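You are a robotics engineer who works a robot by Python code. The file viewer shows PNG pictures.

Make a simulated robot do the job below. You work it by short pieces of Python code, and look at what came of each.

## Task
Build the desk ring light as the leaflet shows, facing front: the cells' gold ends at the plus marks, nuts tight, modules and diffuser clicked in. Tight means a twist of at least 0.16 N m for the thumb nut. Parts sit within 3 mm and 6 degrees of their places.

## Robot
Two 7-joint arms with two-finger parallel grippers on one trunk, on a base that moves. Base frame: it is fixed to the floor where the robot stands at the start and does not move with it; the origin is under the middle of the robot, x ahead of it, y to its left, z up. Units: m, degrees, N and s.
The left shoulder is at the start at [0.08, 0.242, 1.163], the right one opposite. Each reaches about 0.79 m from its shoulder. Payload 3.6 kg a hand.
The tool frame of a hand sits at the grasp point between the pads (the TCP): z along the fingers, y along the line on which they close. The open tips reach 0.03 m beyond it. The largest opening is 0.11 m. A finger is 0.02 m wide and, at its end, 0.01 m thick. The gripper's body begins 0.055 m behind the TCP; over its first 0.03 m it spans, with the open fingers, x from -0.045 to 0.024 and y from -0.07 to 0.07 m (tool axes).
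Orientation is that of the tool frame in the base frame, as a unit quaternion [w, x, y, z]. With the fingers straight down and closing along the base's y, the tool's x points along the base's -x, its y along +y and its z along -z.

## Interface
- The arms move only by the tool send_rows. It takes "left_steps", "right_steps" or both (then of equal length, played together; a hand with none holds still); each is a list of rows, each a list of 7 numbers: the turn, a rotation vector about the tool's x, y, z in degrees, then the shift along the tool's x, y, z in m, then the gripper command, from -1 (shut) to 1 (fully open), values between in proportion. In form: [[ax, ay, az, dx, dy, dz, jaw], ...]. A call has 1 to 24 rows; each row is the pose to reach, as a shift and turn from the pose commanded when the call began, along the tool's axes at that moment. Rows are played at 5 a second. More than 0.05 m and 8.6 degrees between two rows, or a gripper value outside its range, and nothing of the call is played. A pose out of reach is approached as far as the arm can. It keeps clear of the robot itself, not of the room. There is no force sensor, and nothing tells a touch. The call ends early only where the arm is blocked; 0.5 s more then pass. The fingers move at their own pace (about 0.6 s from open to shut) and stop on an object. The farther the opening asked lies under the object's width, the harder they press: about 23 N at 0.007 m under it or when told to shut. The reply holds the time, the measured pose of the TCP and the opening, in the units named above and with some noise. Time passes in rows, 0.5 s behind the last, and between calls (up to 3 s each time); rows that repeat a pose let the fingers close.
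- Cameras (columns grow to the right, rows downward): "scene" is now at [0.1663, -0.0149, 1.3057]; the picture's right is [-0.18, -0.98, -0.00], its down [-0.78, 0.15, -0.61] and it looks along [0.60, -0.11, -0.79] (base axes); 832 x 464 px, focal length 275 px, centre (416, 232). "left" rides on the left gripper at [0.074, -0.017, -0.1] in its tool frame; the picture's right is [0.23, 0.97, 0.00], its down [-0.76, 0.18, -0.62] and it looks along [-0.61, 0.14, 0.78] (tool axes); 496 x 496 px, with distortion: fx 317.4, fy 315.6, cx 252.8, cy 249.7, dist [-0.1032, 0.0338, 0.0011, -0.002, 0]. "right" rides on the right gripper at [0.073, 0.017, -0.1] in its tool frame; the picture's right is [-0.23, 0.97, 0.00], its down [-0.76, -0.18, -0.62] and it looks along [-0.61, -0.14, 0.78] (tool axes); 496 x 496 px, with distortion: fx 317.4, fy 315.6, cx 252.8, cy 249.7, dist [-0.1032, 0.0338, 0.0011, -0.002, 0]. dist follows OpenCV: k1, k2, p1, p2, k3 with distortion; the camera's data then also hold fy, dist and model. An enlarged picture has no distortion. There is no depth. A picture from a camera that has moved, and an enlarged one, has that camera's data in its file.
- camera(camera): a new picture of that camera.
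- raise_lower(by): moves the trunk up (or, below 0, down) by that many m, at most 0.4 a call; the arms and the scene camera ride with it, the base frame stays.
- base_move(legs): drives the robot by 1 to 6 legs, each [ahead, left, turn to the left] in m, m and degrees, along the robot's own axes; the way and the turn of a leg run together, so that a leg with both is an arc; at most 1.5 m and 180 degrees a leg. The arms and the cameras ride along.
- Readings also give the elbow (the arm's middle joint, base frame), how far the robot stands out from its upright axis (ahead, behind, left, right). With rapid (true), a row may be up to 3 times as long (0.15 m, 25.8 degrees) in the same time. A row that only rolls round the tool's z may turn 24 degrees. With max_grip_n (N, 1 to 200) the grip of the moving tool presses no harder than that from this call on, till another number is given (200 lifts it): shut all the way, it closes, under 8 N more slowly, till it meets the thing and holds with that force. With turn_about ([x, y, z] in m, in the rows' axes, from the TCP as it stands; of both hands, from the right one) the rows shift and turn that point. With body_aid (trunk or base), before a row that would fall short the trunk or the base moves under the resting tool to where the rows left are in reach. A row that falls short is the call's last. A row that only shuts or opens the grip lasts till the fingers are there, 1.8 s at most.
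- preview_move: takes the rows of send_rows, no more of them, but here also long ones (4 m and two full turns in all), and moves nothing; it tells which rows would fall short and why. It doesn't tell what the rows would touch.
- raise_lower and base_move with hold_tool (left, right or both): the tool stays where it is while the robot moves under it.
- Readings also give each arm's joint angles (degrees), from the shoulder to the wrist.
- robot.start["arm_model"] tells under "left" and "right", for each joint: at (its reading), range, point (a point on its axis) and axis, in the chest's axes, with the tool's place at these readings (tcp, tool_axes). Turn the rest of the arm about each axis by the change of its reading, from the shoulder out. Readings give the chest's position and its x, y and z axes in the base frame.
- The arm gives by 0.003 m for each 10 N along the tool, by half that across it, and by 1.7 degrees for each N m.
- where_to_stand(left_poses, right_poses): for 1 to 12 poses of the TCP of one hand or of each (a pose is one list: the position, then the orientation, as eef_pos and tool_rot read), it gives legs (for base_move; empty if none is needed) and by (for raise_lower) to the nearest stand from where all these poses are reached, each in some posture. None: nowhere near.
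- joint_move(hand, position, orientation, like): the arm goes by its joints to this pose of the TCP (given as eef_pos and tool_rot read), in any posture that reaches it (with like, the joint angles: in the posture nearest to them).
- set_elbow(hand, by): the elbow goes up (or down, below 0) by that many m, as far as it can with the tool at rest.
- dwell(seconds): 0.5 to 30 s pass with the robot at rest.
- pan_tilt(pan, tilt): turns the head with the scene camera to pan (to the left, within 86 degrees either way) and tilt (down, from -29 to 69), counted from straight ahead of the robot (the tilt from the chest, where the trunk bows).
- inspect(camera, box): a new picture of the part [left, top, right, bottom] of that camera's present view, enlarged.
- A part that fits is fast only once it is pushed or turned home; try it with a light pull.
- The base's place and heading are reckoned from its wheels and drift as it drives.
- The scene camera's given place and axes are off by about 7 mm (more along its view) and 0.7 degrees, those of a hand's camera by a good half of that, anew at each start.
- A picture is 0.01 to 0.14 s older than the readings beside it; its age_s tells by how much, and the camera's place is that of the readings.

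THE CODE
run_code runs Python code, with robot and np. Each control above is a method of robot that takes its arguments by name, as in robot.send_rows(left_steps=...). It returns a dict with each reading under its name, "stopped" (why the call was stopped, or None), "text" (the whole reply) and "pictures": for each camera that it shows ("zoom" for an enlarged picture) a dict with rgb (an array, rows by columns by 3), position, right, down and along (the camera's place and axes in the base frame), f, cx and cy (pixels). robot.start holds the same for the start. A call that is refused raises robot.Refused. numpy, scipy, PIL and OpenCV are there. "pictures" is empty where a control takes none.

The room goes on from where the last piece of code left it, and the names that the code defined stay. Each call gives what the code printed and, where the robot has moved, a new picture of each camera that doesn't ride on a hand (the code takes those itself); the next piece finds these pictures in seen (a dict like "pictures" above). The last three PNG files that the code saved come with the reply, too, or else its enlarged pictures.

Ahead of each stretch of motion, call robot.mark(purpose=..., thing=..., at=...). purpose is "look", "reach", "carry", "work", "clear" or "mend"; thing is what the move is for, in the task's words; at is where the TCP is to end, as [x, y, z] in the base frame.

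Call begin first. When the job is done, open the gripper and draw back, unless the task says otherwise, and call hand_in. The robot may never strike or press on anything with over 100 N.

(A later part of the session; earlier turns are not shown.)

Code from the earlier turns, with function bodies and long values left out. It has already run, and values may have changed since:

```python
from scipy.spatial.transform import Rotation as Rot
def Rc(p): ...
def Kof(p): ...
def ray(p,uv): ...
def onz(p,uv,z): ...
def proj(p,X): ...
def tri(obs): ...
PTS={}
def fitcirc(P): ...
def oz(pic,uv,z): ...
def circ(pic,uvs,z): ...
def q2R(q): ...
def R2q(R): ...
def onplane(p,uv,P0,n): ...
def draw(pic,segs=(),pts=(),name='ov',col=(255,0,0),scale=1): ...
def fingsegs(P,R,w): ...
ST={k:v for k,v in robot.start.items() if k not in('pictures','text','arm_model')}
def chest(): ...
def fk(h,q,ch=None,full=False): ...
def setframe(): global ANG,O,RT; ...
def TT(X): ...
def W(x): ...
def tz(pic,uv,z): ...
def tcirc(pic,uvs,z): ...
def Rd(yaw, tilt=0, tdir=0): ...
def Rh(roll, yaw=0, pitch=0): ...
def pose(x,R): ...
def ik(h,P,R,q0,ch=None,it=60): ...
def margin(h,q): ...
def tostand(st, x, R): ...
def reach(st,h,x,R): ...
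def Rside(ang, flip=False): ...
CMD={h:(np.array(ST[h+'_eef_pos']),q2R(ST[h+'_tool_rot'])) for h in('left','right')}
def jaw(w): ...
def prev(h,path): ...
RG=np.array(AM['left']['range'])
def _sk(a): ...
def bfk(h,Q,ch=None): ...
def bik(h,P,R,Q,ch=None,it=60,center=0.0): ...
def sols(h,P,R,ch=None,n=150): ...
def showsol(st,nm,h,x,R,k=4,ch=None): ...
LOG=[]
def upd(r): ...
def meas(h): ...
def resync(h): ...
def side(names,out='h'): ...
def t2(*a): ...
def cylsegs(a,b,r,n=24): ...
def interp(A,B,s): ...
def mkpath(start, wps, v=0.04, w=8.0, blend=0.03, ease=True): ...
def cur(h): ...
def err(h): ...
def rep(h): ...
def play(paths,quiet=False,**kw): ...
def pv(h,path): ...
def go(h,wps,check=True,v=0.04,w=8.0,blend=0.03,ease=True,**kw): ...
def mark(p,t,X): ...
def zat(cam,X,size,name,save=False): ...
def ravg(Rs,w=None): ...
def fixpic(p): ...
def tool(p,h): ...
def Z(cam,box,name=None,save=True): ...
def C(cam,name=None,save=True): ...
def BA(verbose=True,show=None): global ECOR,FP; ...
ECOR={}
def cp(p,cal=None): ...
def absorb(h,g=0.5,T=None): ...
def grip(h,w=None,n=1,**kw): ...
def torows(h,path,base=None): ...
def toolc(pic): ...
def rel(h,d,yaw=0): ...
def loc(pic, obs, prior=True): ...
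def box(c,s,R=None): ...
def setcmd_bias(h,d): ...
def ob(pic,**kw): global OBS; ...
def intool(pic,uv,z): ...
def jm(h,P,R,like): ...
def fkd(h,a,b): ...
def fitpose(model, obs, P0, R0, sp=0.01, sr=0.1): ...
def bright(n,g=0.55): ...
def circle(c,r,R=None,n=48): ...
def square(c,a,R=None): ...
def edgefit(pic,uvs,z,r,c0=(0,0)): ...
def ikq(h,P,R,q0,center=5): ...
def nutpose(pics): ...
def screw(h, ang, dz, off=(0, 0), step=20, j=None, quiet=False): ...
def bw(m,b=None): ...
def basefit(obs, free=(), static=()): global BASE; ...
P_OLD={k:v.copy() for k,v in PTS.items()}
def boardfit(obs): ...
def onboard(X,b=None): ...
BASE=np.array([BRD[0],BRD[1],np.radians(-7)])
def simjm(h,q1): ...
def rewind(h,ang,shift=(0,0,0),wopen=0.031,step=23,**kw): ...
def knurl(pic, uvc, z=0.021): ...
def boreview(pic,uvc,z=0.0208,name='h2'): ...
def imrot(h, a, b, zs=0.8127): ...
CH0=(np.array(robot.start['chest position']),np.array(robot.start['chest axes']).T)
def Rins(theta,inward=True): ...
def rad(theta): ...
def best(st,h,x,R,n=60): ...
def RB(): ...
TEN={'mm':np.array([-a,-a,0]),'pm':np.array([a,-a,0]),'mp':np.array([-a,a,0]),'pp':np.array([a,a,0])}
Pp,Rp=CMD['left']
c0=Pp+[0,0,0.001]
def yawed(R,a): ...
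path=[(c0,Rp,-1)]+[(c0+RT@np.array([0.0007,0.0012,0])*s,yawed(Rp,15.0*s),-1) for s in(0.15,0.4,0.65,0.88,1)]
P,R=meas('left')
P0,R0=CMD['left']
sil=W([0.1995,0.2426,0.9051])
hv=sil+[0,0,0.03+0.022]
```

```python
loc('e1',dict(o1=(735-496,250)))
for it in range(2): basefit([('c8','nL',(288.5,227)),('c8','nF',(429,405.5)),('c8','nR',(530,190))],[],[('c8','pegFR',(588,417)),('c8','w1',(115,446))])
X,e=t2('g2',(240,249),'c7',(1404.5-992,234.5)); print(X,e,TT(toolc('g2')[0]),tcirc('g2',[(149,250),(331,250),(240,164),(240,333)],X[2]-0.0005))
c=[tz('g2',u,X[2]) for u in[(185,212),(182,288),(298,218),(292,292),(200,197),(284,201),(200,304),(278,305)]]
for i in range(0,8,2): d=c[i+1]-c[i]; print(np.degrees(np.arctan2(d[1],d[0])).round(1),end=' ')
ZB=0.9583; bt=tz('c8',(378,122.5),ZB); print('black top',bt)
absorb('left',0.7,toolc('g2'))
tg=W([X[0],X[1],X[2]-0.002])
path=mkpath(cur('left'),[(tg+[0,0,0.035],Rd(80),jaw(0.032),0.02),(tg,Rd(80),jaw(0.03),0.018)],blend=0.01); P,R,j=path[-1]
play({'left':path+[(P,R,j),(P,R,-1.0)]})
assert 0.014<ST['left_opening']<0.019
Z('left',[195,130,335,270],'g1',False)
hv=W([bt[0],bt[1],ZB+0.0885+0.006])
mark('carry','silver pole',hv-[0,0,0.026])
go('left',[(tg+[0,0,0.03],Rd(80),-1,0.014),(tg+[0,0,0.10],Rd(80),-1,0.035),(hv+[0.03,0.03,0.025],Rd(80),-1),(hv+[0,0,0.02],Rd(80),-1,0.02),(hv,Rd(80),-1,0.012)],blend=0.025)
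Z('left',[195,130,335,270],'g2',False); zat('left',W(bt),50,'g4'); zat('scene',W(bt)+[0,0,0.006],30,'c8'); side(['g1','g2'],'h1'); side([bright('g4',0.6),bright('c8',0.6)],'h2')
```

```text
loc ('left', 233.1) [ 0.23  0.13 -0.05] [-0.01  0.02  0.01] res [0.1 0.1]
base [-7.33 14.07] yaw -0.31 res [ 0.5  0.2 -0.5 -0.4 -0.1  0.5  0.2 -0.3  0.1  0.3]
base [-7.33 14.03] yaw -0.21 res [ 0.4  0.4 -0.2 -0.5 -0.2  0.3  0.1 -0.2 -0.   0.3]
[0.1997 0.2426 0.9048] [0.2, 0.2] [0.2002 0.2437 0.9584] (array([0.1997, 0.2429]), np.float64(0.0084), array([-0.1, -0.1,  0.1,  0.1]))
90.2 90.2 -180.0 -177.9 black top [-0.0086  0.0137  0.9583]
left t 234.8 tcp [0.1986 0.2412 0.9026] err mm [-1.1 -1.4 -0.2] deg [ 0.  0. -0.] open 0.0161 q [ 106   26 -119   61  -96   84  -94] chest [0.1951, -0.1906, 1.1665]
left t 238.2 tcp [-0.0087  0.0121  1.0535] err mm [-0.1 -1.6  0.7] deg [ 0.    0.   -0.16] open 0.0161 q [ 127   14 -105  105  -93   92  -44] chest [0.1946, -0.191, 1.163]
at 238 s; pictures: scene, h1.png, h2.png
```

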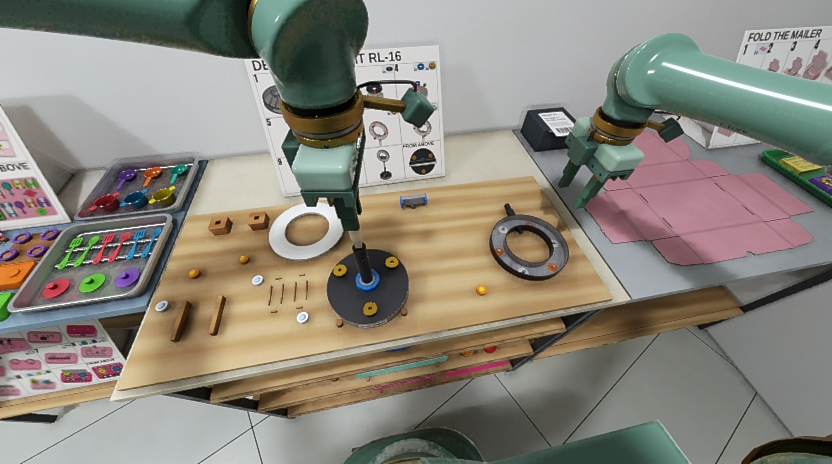

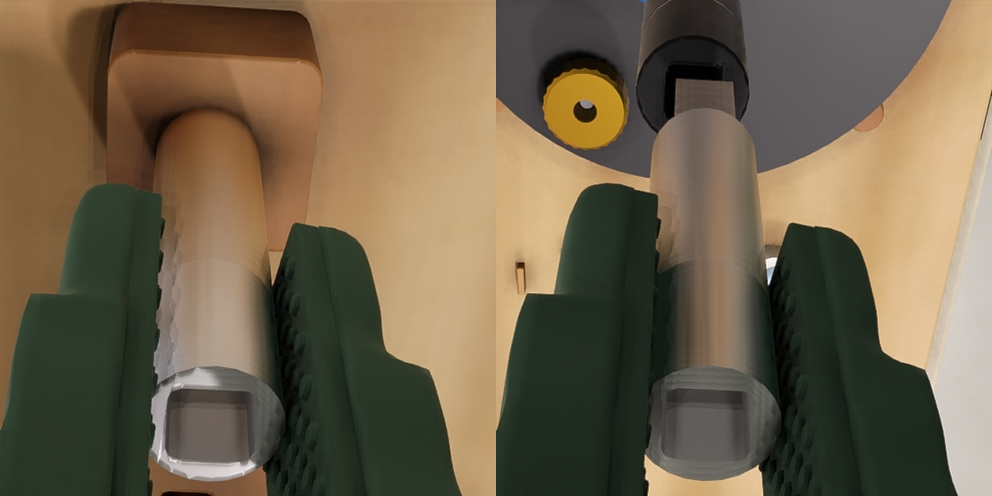

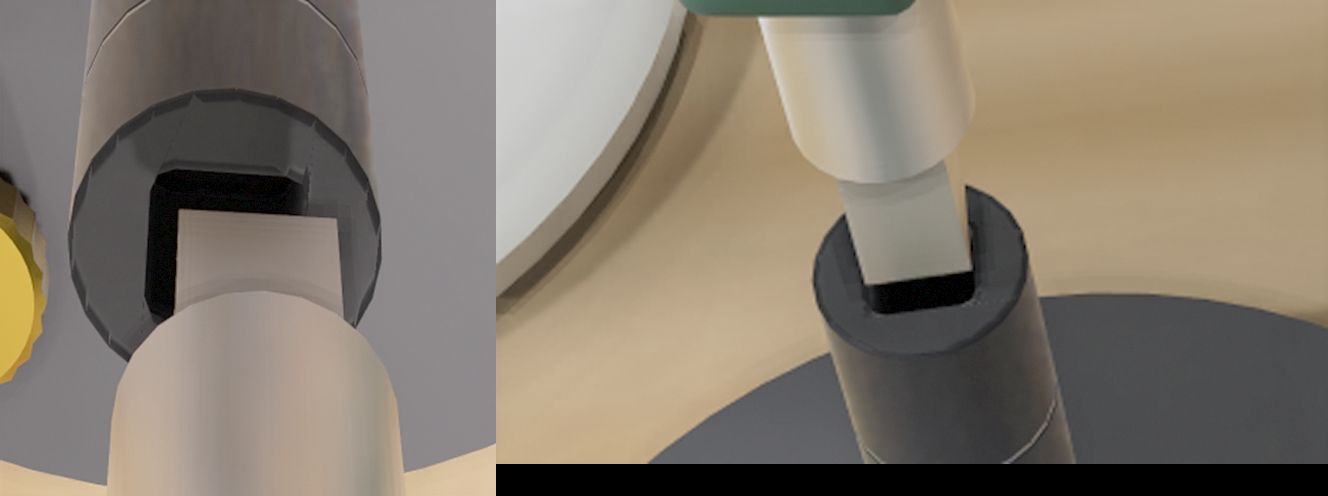

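```python
def anchor(pic,X,uv):
    # shift this instant's camera sideways so that X falls on uv
    p=cp(pic); key=(p['cam'],p['R']['t']); o,d=ray(p,uv); v=(X-o); sh=v-d*(v@d); e=np.array(ECOR.get(key,np.zeros(6)),float); e[:3]+=Rc(p).T@sh; ECOR[key]=e; print('anchor',key,(sh@RT*1000).round(2))
f=tcirc('g4',[(69,238),(381,243),(232,88),(125,122),(335,128),(95,325)],ZB-0.0003); print(f)
f2=tcirc('c8',[(813-496,280),(1028-496,255),(915-496,356),(840-496,328),(1000-496,322),(985-496,193)],ZB-0.0003); print(f2)
u1=proj(cp('g4'),W([*f[0],ZB]))[0]; u2=proj(cp('c8'),W([*f2[0],ZB]))[0]
X,e=t2('g4',u1,'c8',u2); print(X,e); anchor('g4',W(X),u1); anchor('c8',W(X),u2)
Pt,Rt=fitpose(TEN,[('g4','mm',(337,218)),('g4','pm',(178,209)),('c8','mm',(972-496,271)),('c8','mp',(865-496,285))],W(X)+[0,0,0.005],RT,sr=0.02)
d=TT(Pt)-X; print('tenon rel socket',d,np.degrees(Rot.from_matrix(RT.T@Rt).as_rotvec()))
c=[tz('g4',u,X[2]) for u in[(165,169),(292,177),(149,190),(145,300)]]
for i in(0,2): v=c[i+1]-c[i]; print(np.degrees(np.arctan2(v[1],v[0])).round(1))
```

```text
(array([-0.0068,  0.0133]), np.float64(0.0104), array([-0. , -0.1, -0.1, -0. ,  0.1,  0.1]))
(array([-0.0079,  0.0136]), np.float64(0.0103), array([ 0.2, -0.1,  0. , -0.3,  0.1, -0. ]))
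[-0.0069  0.0138  0.957 ] [0.1, 0.1]
anchor ('left', 238.2) [-0.03 -0.07 -0.03]
anchor ('scene', 238.2) [0.03 0.07 0.03]
fit res [-0.5 -0.6  0.8 -0.  -1.  -0.6  0.2  0.2]
tenon rel socket [-0.0018 -0.0003  0.0076] [ 0.2525 -0.0492 -0.1563]
179.2
89.8
at 238 s; pictures: none, as the robot has not moved
```

```python
S_=[rel('left',[0.0018,0.0003,z]) for z in(-0.004,-0.0055,-0.008,-0.0105,-0.013)]
play({'left':[(*s,-1) for s in S_]}); print(fkd('left',LOG[-2],LOG[-1]))
zat('left',W(X),50,'g4'); zat('scene',W(X)+[0,0,0.006],30,'c8'); side([bright('g4',0.6),bright('c8',0.6)],'h2')
```

```text
left t 239.5 tcp [-0.0078  0.0127  1.0402] err mm [-1.1 -1.3  0.4] deg [ 0.  0. -0.] open 0.0161 q [ 126   14 -106  105  -94   90  -42] chest [0.1945, -0.1909, 1.163]
[  2.0756   0.6319 -13.4083]
at 240 s; pictures: scene, h2.png
```

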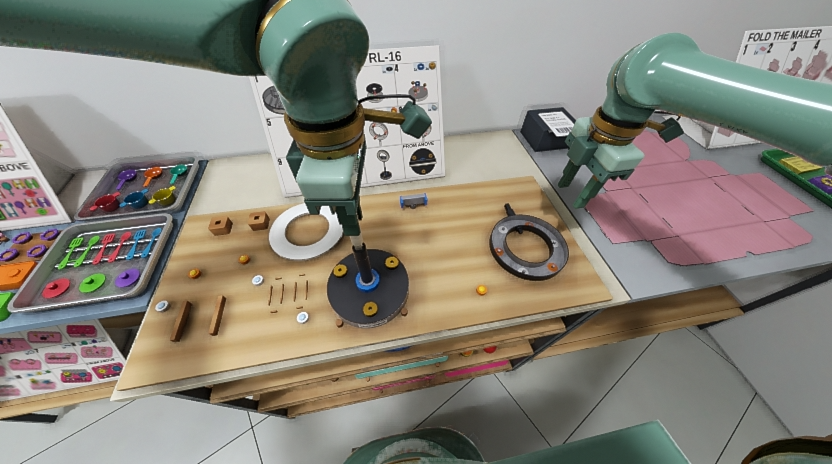

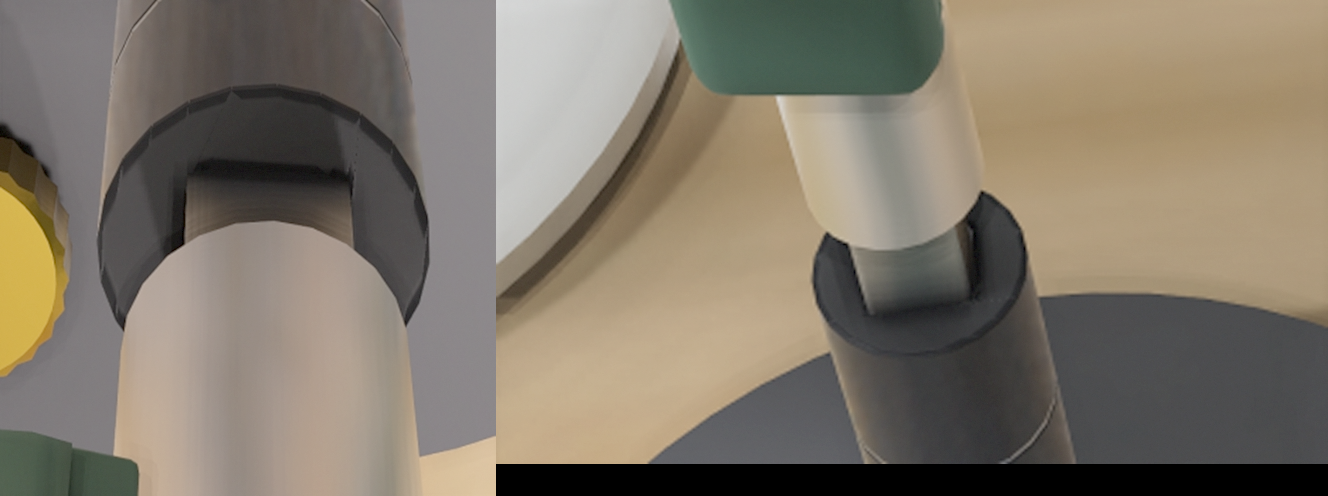

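```python
mark('work','silver pole',rel('left',[0,0,-0.015])[0])
go('left',[(*rel('left',[0,0,-0.0215]),-1)],v=0.005,ease=False); print(fkd('left',LOG[-2],LOG[-1]))
zat('left',W(X),50,'g4'); zat('scene',W(X)+[0,0,0.006],30,'c8'); side([bright('g4',0.6),bright('c8',0.6)],'h2')
```

```text
left t 241.0 tcp [-0.0075  0.0124  1.0248] err mm [-0.8 -1.6  6.5] deg [ 0.01 -0.16 -0.16] open 0.0161 q [ 124   14 -107  105  -95   89  -41] chest [0.1941, -0.1898, 1.1632]
[  0.6951  -0.7027 -15.9018]
at 241 s; pictures: scene, h2.png
```

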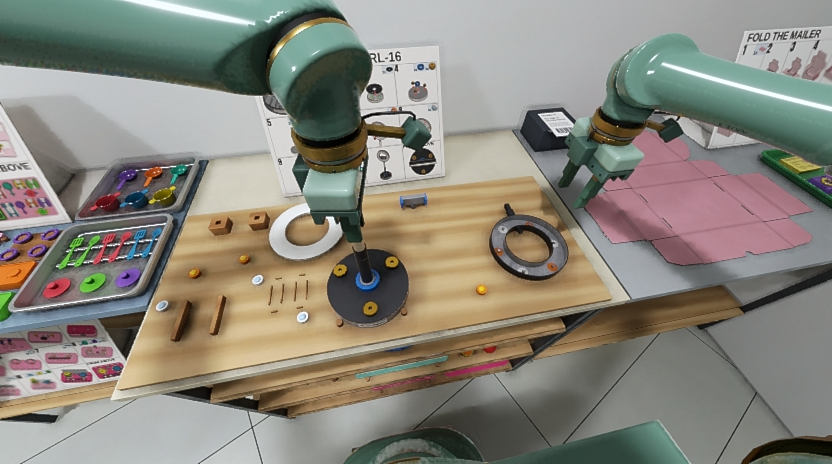

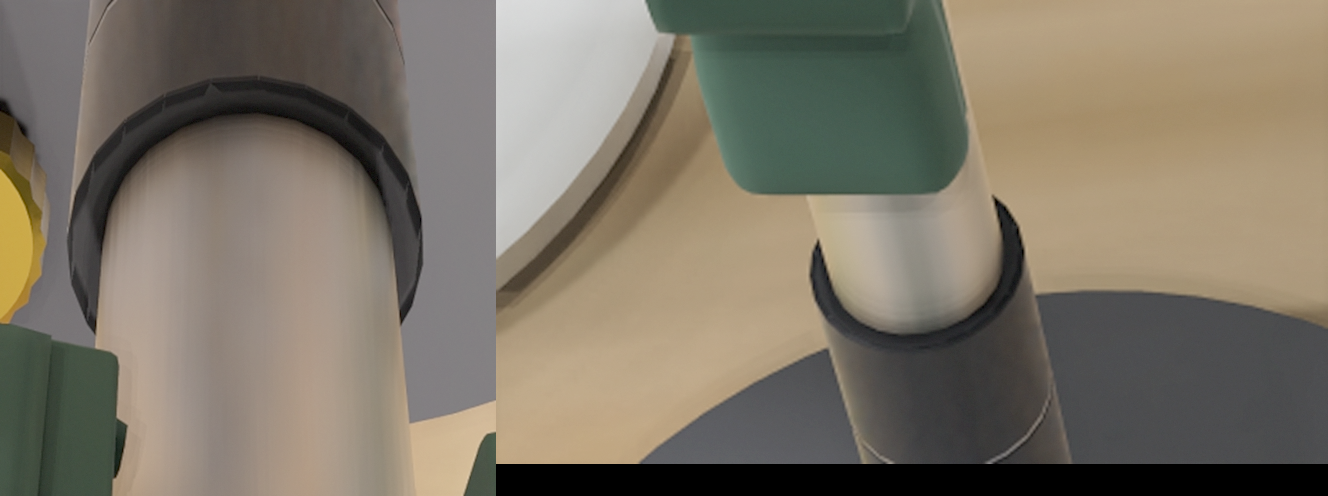

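```python
P0,R0=CMD['left']; mark('clear','silver pole',P0+[0,0,0.07])
A=rel('left',[0,0.001,0.0055])
play({'left':[(*A,-1),(*A,jaw(0.03))]},quiet=True)
go('left',[(A[0]+[0,0,0.045],R0,jaw(0.03),0.025),(W([0.06,0.16,1.10]),Rd(50),jaw(0.03))],blend=0.02)
C('right','r2',False); zat('right',W([0.04,-0.326,0.82]),260,'r3'); side(['r2','r3'],'h1'); zat('scene',W([-0.007,0.014,0.96]),130,'c8',True)
```

```text
left t 243.8 tcp [0.0595 0.1595 1.1004] err mm [-0.5 -0.5  0.4] deg [-0.55 -0.21 -0.29] open 0.0301 q [ 134   34 -113  100  -93  100 -102] chest [0.1959, -0.1915, 1.1633]
at 244 s; pictures: scene, h1.png, c8.png
```

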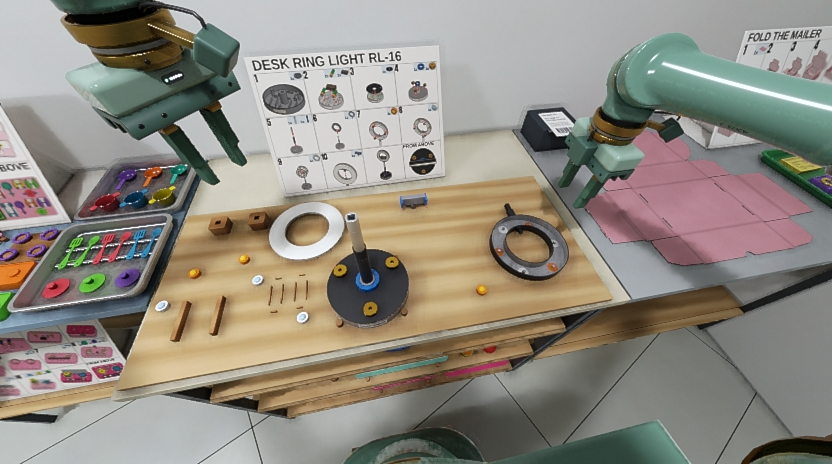

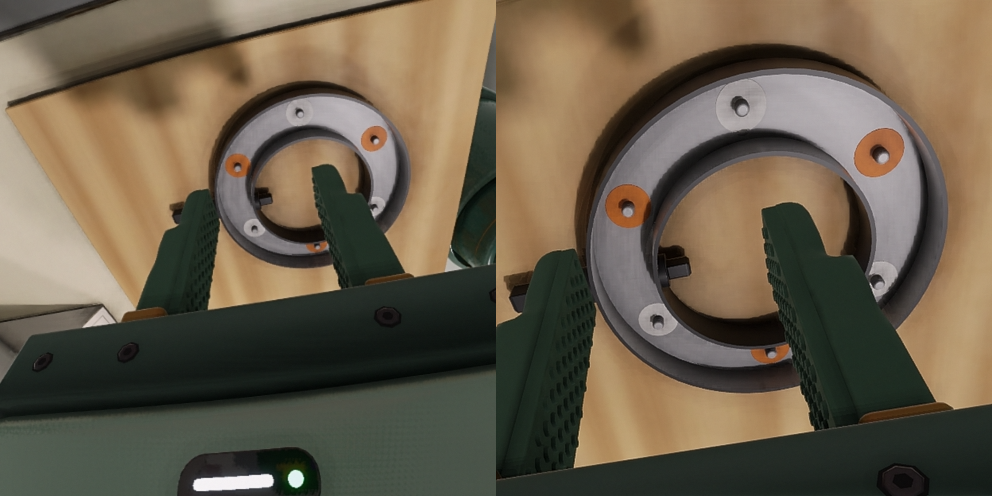

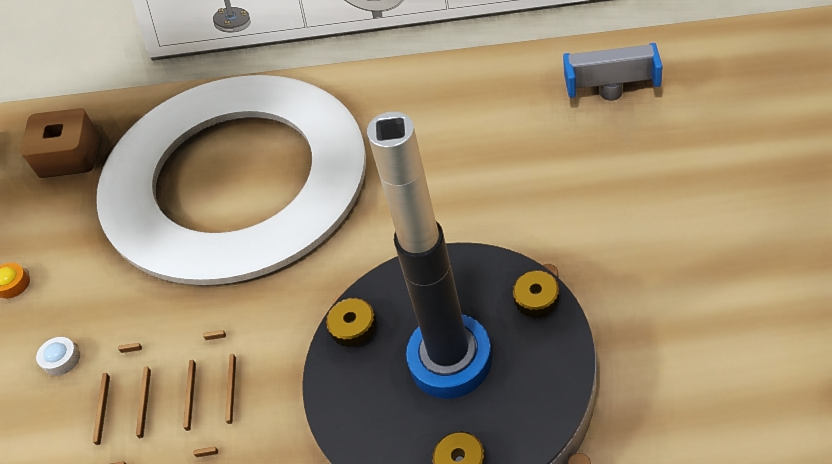

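```python
def ringpose(PT):
    c=np.mean([PT[f'rp{i}'] for i in range(1,7)],0); a=[np.arctan2(*(TT(PT[f'rp{i}'])-TT(c))[1::-1])-np.radians(60*i-30) for i in range(1,7)]
    a=np.angle(np.exp(1j*np.array(a)).mean()); return c,a,np.mean([np.linalg.norm(PT[f'rp{i}']-c) for i in range(1,7)])
c,a,rp=ringpose(P_OLD); print(TT(c),np.degrees(a),rp)
# head frame: x toward its back (+x' when mounted), y left, z up; origin at the ring's centre on the rim's front plane
HP=dict(Ro=0.0800,Ri=0.049,wall=0.0018,H=0.0205,floor=0.0175,peg=0.0128,ax=0.0105,collar=0.1,tip=0.12,ipeg0=0.045,ipeg1=0.033)
def headsegs(Pc,Rc_,hp=None):
    hp=hp or HP; S=[]; RY=Rc_@np.array([[0,0,1.],[1,0,0],[0,1,0]])
    for r,x in[(hp['Ro'],0),(hp['Ro']-hp['wall'],0),(hp['Ri'],0),(hp['Ri']+hp['wall'],0)]: S+=circle(Pc+Rc_@[x,0,0],r,RY,96)
    for th in range(30,360,60):
        S+=circle(Pc+Rc_@(rad(th)*0.064+[hp['peg'],0,0]),0.0025,RY,16)+circle(Pc+Rc_@(rad(th)*0.064+[hp['floor'],0,0]),0.0105,RY,24)
    S+=circle(Pc+Rc_@[hp['ax'],0,-hp['collar']],0.0085,Rc_)+box(Pc+Rc_@[hp['ax'],0,-(hp['collar']+hp['tip'])/2],[0.0096,0.0096,hp['tip']-hp['collar']],Rc_)
    S+=box(Pc+Rc_@[hp['ax'],0,-(hp['ipeg0']+hp['ipeg1'])/2],[0.007,0.007,hp['ipeg0']-hp['ipeg1']],Rc_)
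    return S
def lying(c,a):
    Rl=RT@Rot.from_rotvec([0,0,a]).as_matrix()@np.array([[0,0,-1.],[0,-1,0],[-1,0,0]]); return np.r_[c[:2],c[2]+HP['peg']],Rl
Pl,Rl=lying(c,a); print(np.linalg.det(Rl),TT(Pl))
side([draw('rz1@31.9',headsegs(Pl,Rl),name=None,scale=2),draw('R10',headsegs(Pl,Rl),name=None,scale=2)],'h1')
c2,a2,_=ringpose(PTS); Pl2,Rl2=lying(c2,a2)
loc('r3',dict(rp5=(740-496,107),rp4=(881-496,155),rp6=(627-496,210),rp1=(657-496,323),rp2=(771-496,355),rp3=(877-496,283)))
draw('r3',headsegs(Pl2,Rl2),name='h2',scale=2)
```

```text
[ 0.0377 -0.3404  0.8201] -0.08952137669977804 0.06406808078360486
1.0 [ 0.0377 -0.3404  0.8329]
loc ('right', 243.8) [0.82 0.72 0.15] [-0.04  0.05  0.04] res [ 1.1  0.4  0.1  0.9 -0.9 -0.1  0.5  0.8 -0.5 -2.2  0.7  0.9]
at 244 s; pictures: h1.png, h2.png
```

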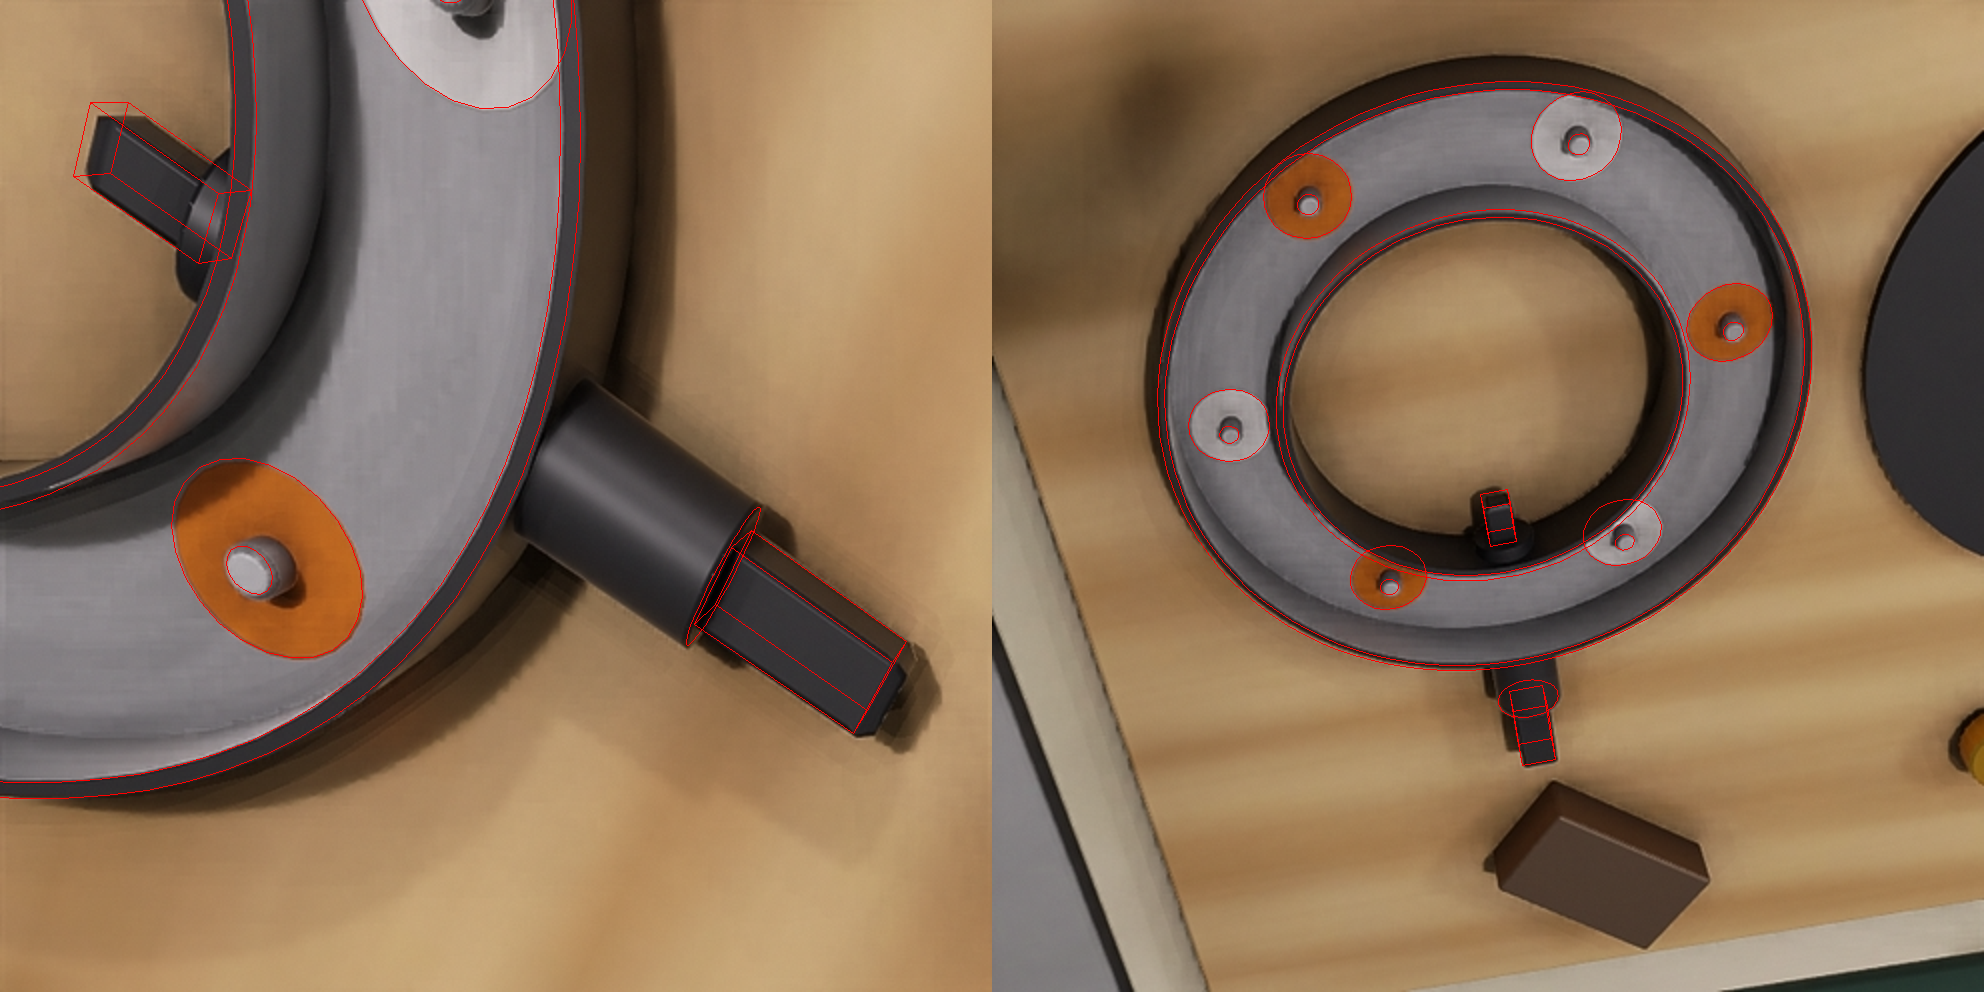

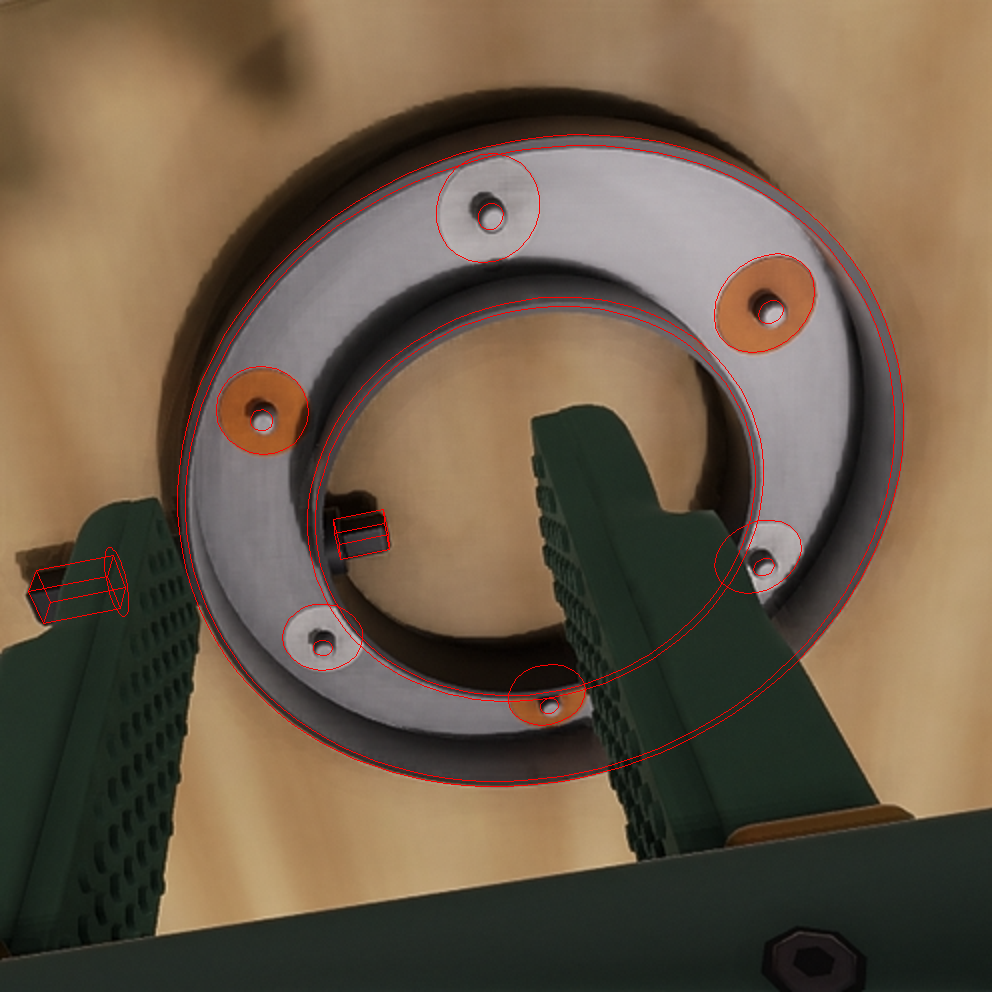

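```python
HP.update(Ri=0.048,wall=0.002,tip=0.121,ipeg0=0.046,ipeg1=0.034)
RC0=np.array([-0.0073-0.0105,0.014,1.127])
def bestq(st,h,x,R,seeds):
    P,Rr=tostand(st,x,R); Q=np.array(seeds,float); Q=np.vstack([Q+[0,0,0,0,0,0,d] for d in(-120,0,120)]); Q=np.clip(Q,RG[:,0],RG[:,1])
    Q,ok,pt=bik(h,P,Rr,Q,CH0,it=80,center=8); m=np.where(ok,np.minimum(Q-RG[:,0],RG[:,1]-Q)[:,:6].min(1),-99); i=m.argmax(); return Q[i],m[i]
SA=[[85,24,-86,50,110,-96,0],[55,0,-60,126,0,-120,0],[125,3,-117,126,79,-143,0],[90,0,-90,120,45,-145,0]]
SH=[[95,18,-44,82,137,-113,0],[77,29,-32,93,137,-103,0]]
def Rside(ang,flip=False):
    a=np.radians(ang); z=np.array([0,np.sin(a),-np.cos(a)]); y=np.array([1.,0,0])*(-1 if flip else 1)
    return RT@np.array([np.cross(y,z),y,z]).T
PO=[('o1','left',[0.104,0.261,.845],Rd(0),SA),('o2','left',[0.086,0.35,.845],Rd(0),SA),('dif','left',[0.096,0.138,.845],Rd(90),SA)]
PO+=[(f'i{t}','left',RC0+rad(t)*.064+[-0.045,0,0],Rins(t),SA) for t in(30,90,150,210,270,330)]
PO+=[('mnt','right',RC0+[-0.012,0,0.09],Rins(90,False),SA),('r3','right',RC0+rad(90)*.064+[-0.045,0,0],Rins(90),SA),('hR','right',RC0+[0.01,-0.021,0.095],Rside(45,True),SH),('hL','left',RC0+[0.01,0.021,0.095],Rside(-45),SH),('clamp','right',[0.165,-0.105,0.87],Rd(0,45),SA)]
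print([p[0] for p in PO])
for st in[(-0.53,0.014,0),(-0.55,0.014,0),(-0.53,0.06,0),(-0.55,0.06,0),(-0.53,0.10,0),(-0.55,0.10,0),(-0.55,0.10,-10),(-0.56,0.06,-10),(-0.57,0.10,-12),(-0.53,0.0,10)]:
    print(st,[int(bestq(st,h,x,R,S)[1]) for nm,h,x,R,S in PO])
```

```text
['o1', 'o2', 'dif', 'i30', 'i90', 'i150', 'i210', 'i270', 'i330', 'mnt', 'r3', 'hR', 'hL', 'clamp']
(-0.53, 0.014, 0) [47, 52, 33, 20, 19, 23, 12, 5, 9, 21, 5, 27, 27, 43]
(-0.55, 0.014, 0) [34, 41, 27, 23, 20, 26, 15, 8, 12, 24, 8, 27, 27, 40]
(-0.53, 0.06, 0) [42, 55, 25, 15, 11, 19, 20, 12, 17, 14, -99, 21, 31, 50]
(-0.55, 0.06, 0) [32, 45, 9, 19, 14, 21, 23, 15, 20, 17, 3, 22, 32, 46]
(-0.53, 0.1, 0) [37, 52, 16, 9, 5, 13, 24, 18, 18, 8, -99, 16, 31, 55]
(-0.55, 0.1, 0) [28, 46, -99, 13, 7, 13, 24, 21, 19, 12, -99, 17, 30, 52]
(-0.55, 0.1, -10) [54, 58, 36, 17, 14, 22, 21, 13, 19, 21, 8, 20, 34, 32]
(-0.56, 0.06, -10) [53, 59, 41, 24, 20, 27, 15, 8, 13, 28, 14, 25, 30, 24]
(-0.57, 0.1, -12) [50, 59, 36, 21, 19, 25, 22, 14, 19, 27, 14, 22, 34, 19]
(-0.53, 0.0, 10) [-99, 16, -99, 20, 14, 21, 18, 12, 16, 14, -99, 26, 26, 58]
at 244 s; pictures: none, as the robot has not moved
```

```python
def reach(st,h,x,R):
    P,Rr=tostand(st,x,R); rx,ry,rh=ST['robot x, y, heading']; Rz=Rot.from_rotvec([0,0,np.radians(rh)]).as_matrix()
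    t=robot.where_to_stand(**{h+'_poses':[list(map(float,Rz@P+[rx,ry,0]))+list(map(float,R2q(Rz@Rr)))]})
    return 'ok' if (t.get('legs')==[] and t.get('by')==0) else t['text'].replace('\n',' ')
for st in[(-0.565,0.10,-12),(-0.55,0.10,-12)]:
    print(st)
    for nm,h,x,R,S in PO+[(f'far{t}','left',RC0+rad(t)*.064+[-0.075,0,0],Rins(t),SA) for t in(30,270,330)]:
        q,m=bestq(st,h,x,R,S); print('  ',nm,reach(st,h,x,R),q.round().astype(int),int(m))
```

```text
(-0.565, 0.1, -12)
   o1 legs: [] by: -0.2 [ 83  32 -83  55 109 -97  65] 53
   o2 legs: [] by: -0.1 [  72   44  -65   64  103 -105   62] 59
   dif legs: [] by: -0.2 [ 85  15 -86  45 109 -96 161] 37
   i30 ok [ 132   -2 -113  112   91 -139  147] 20
   i90 ok [  68   -6  -70  104   14 -137   23] 17
   i150 ok [  63    2  -76  109   12 -136  -31] 25
   i210 ok [  48    8  -64  122   -6 -122 -112] 21
   i270 ok [ 33  -7 -42 130 -23 -98 148] 13
   i330 ok [  56   -3  -51  125    2 -128  112] 19
   mnt ok [  75    5  -57  117   24 -108   -3] 26
   r3 ok [ 102   29 -100  130   31 -109 -137] 13
   hR legs: [[0.0, 0.0, 30.0]] by: 0.0 [ 101    4  -41   52  142 -126   -2] 22
   hL legs: [[0.0, 0.0, -15.0]] by: 0.0 [  94   19  -40   81  129 -115   20] 34
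   clamp legs: [[0.0, 0.0, 15.0]] by: -0.1 [ 83   0 -90  33  65 -43  49] 22
   far30 ok [ 140   -7 -115  115   99 -137  154] 16
   far270 ok [  30   -8  -47  134  -26 -101  148] 9
   far330 ok [  53   -7  -53  128   -2 -131  109] 15
(-0.55, 0.1, -12)
   o1 legs: [] by: -0.2 [  80   35  -77   62  106 -100   69] 57
   o2 legs: [] by: -0.1 [  70   46  -63   70  103 -106   65] 58
   dif legs: [] by: -0.2 [  92   18 -103   53  119  -87  163] 40
   i30 ok [ 136   -5 -114  114   95 -138  150] 18
   i90 ok [  64   -8  -69  106    9 -137   20] 15
   i150 ok [  59    1  -74  111    7 -136  -35] 23
   i210 ok [  46    7  -64  124   -8 -123 -114] 20
   i270 ok [  32   -8  -44  132  -25 -100  148] 11
   i330 ok [  55   -5  -52  127    0 -130  111] 17
   mnt ok [  71    3  -54  120   23 -111   -6] 23
   r3 ok [ 100   29  -99  133   32 -113 -136] 10
   hR legs: [[0.0, 0.0, 15.0]] by: 0.0 [ 100    7  -42   59  143 -125    1] 21
   hL ok [  93   21  -40   85  130 -115   23] 34
   clamp legs: [] by: -0.2 [ 82   5 -89  44  59 -48  58] 27
   far30 ok [ 143   -9 -115  117  103 -136  156] 13
   far270 ok [  29   -9  -49  136  -28 -103  148] 8
   far330 ok [  52   -9  -54  130   -4 -133  108] 14
at 244 s; pictures: scene
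```

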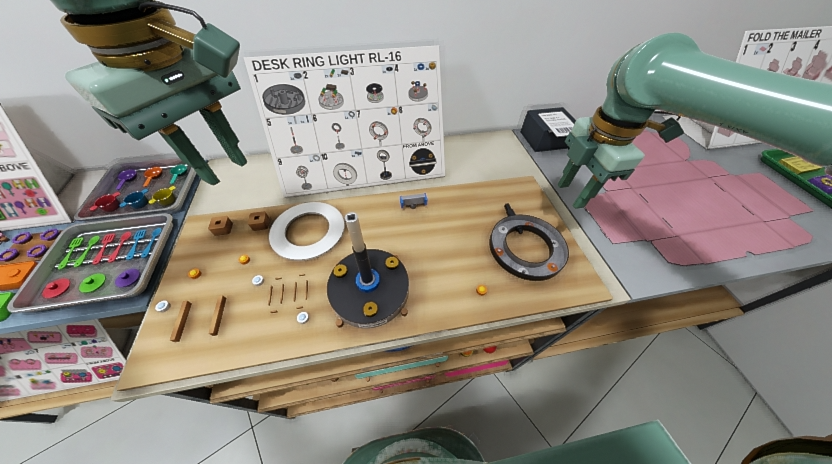

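```python
absorb('right',0.8,toolc('r3'))
gp=Pl2+Rl2@[0,0,0.0635]; gp[2]=0.8452; Rg=Rd(90+np.degrees(a2)); print(TT(gp),np.degrees(a2))
mark('reach','ring head',gp)
go('right',[(gp+[0,0,0.075],Rg,jaw(0.048)),(gp+[0,0,0.032],Rg,jaw(0.048),0.018)],blend=0.03)
C('right','r2',False); zat('right',PTS['rp4'],84,'e1'); zat('right',PTS['rp5'],84,'e2'); zat('right',PTS['rp3'],84,'e3'); side(['r2','e1','e2','e3'],'h1')
```

```text
[-0.0351 -0.326   0.8452] -0.42140983821567585
right t 246.4 tcp [-0.0339 -0.326   0.8767] err mm [ 1.2  0.  -0.5] deg [-0.23 -0.11 -0.11] open 0.0477 q [ 89  72 -98 124 104 -92  -9] chest [0.1943, -0.1908, 1.1662]
at 246 s; pictures: scene, h1.png
```

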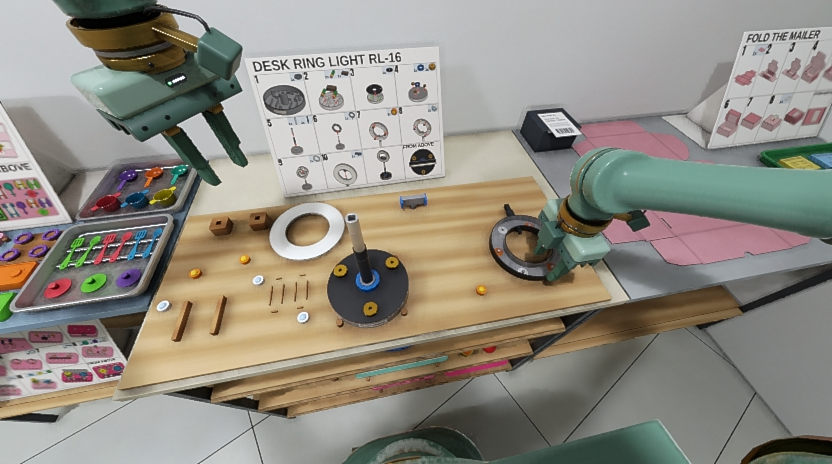

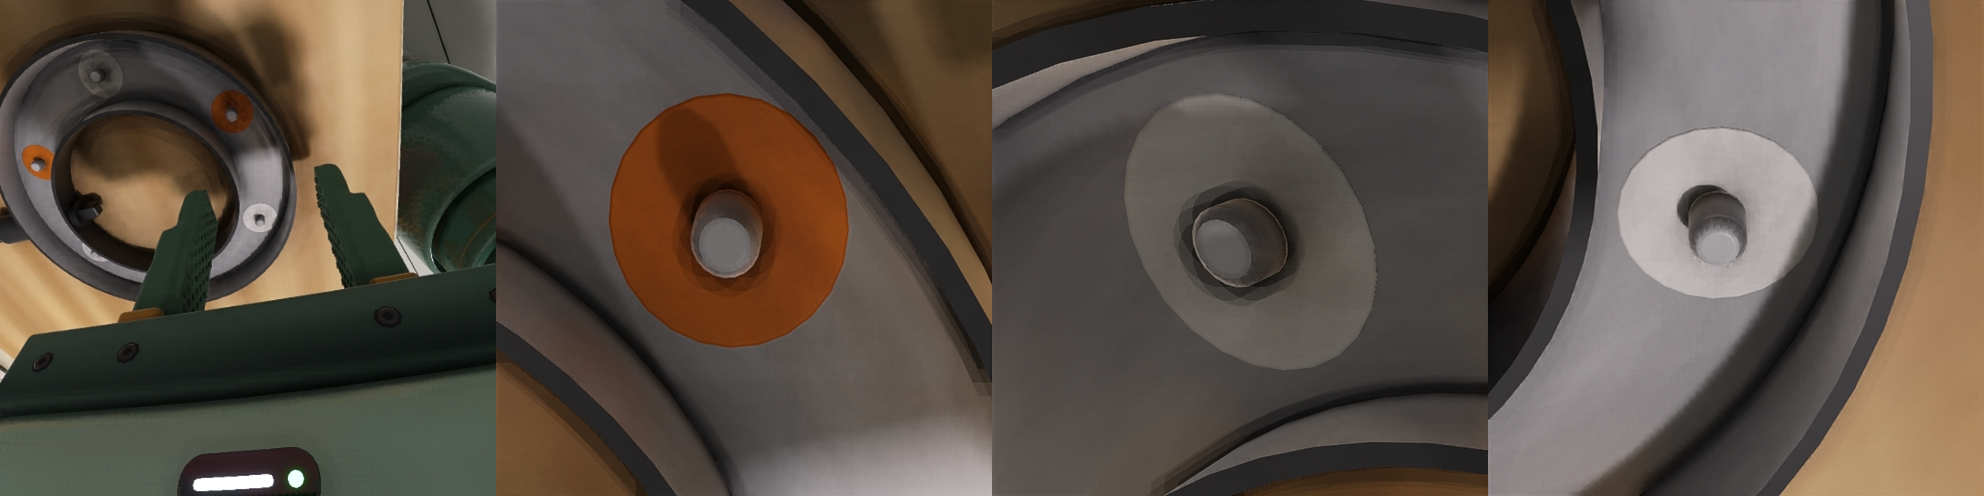

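```python
HM={}
for th in range(30,360,60):
    HM[f'p{th}']=rad(th)*0.064+[HP['peg'],0,0]; HM[f'c{th}']=rad(th)*0.064+[HP['floor'],0,0]
Ph,Rh_=fitpose(HM,[('e1','p330',(725-496,243)),('e2','p270',(1224-992,247)),('e3','p30',(1719.5-1488,245)),('e1','c330',(729-496,220.5)),('e2','c270',(1250-992,232)),('e3','c30',(1718.5-1488,212.5))],Pl2,Rl2,sp=0.001,sr=0.004)
P,R=toolc('e1'); g2=Ph+Rh_@[0.0177-0.03,0,0.0635]; d=(g2-P)@RT; print(d,(Ph-Pl2)@RT)
A=rel('right',[d[0],d[1],d[2]+0.018]);B=rel('right',d)
path=mkpath(cur('right'),[(*A,jaw(0.046)),(*B,jaw(0.044))],v=0.009,blend=0.004,ease=False)
play({'right':path+[(*B,jaw(0.044)),(*B,-1.0)]})
assert 0.029<ST['right_opening']<0.035
mark('carry','ring head',W(RC0+[-0.012,0,0.0635]))
go('right',[(B[0]+[0,0,0.03],B[1],-1,0.015),(B[0]+[0,0,0.13],B[1],-1,0.03)])
P,R=toolc(C('right','r2',False)); tin=np.array([0,-0.0635,0.0123]); 
Rin=R.T@Rh_; 
for k,n in(('c330','e1'),('c270','e2'),('c30','e3'),('c210','e4')): zat('right',P+R@(tin+Rin@HM[k]),84,n)
side(['e1','e2','e3','e4'],'h1'); side(['r2'],'h2')
```

```text
fit res [ 0.6 -2.4  1.1 -1.9 -0.3 -2.6  0.1  2.4 -1.5  2.2  0.1  2.5]
[-0.0001 -0.0006 -0.0316] [ 0.0012 -0.0012  0.    ]
right t 248.6 tcp [-0.0332 -0.3275  0.8438] err mm [ 2.  -0.8 -1.8] deg [-0.16 -0.02 -0.11] open 0.0324 q [ 85  71 -99 121  99 -87 -11] chest [0.1943, -0.1907, 1.1662]
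right t 250.3 tcp [-0.0357 -0.3248  0.9747] err mm [-0.5  1.9 -0.9] deg [-0.18  0.14 -0.2 ] open 0.0324 q [ 101   74  -92  127  126 -110   -2] chest [0.1943, -0.1908, 1.1662]
at 250 s; pictures: scene, h1.png, h2.png
```

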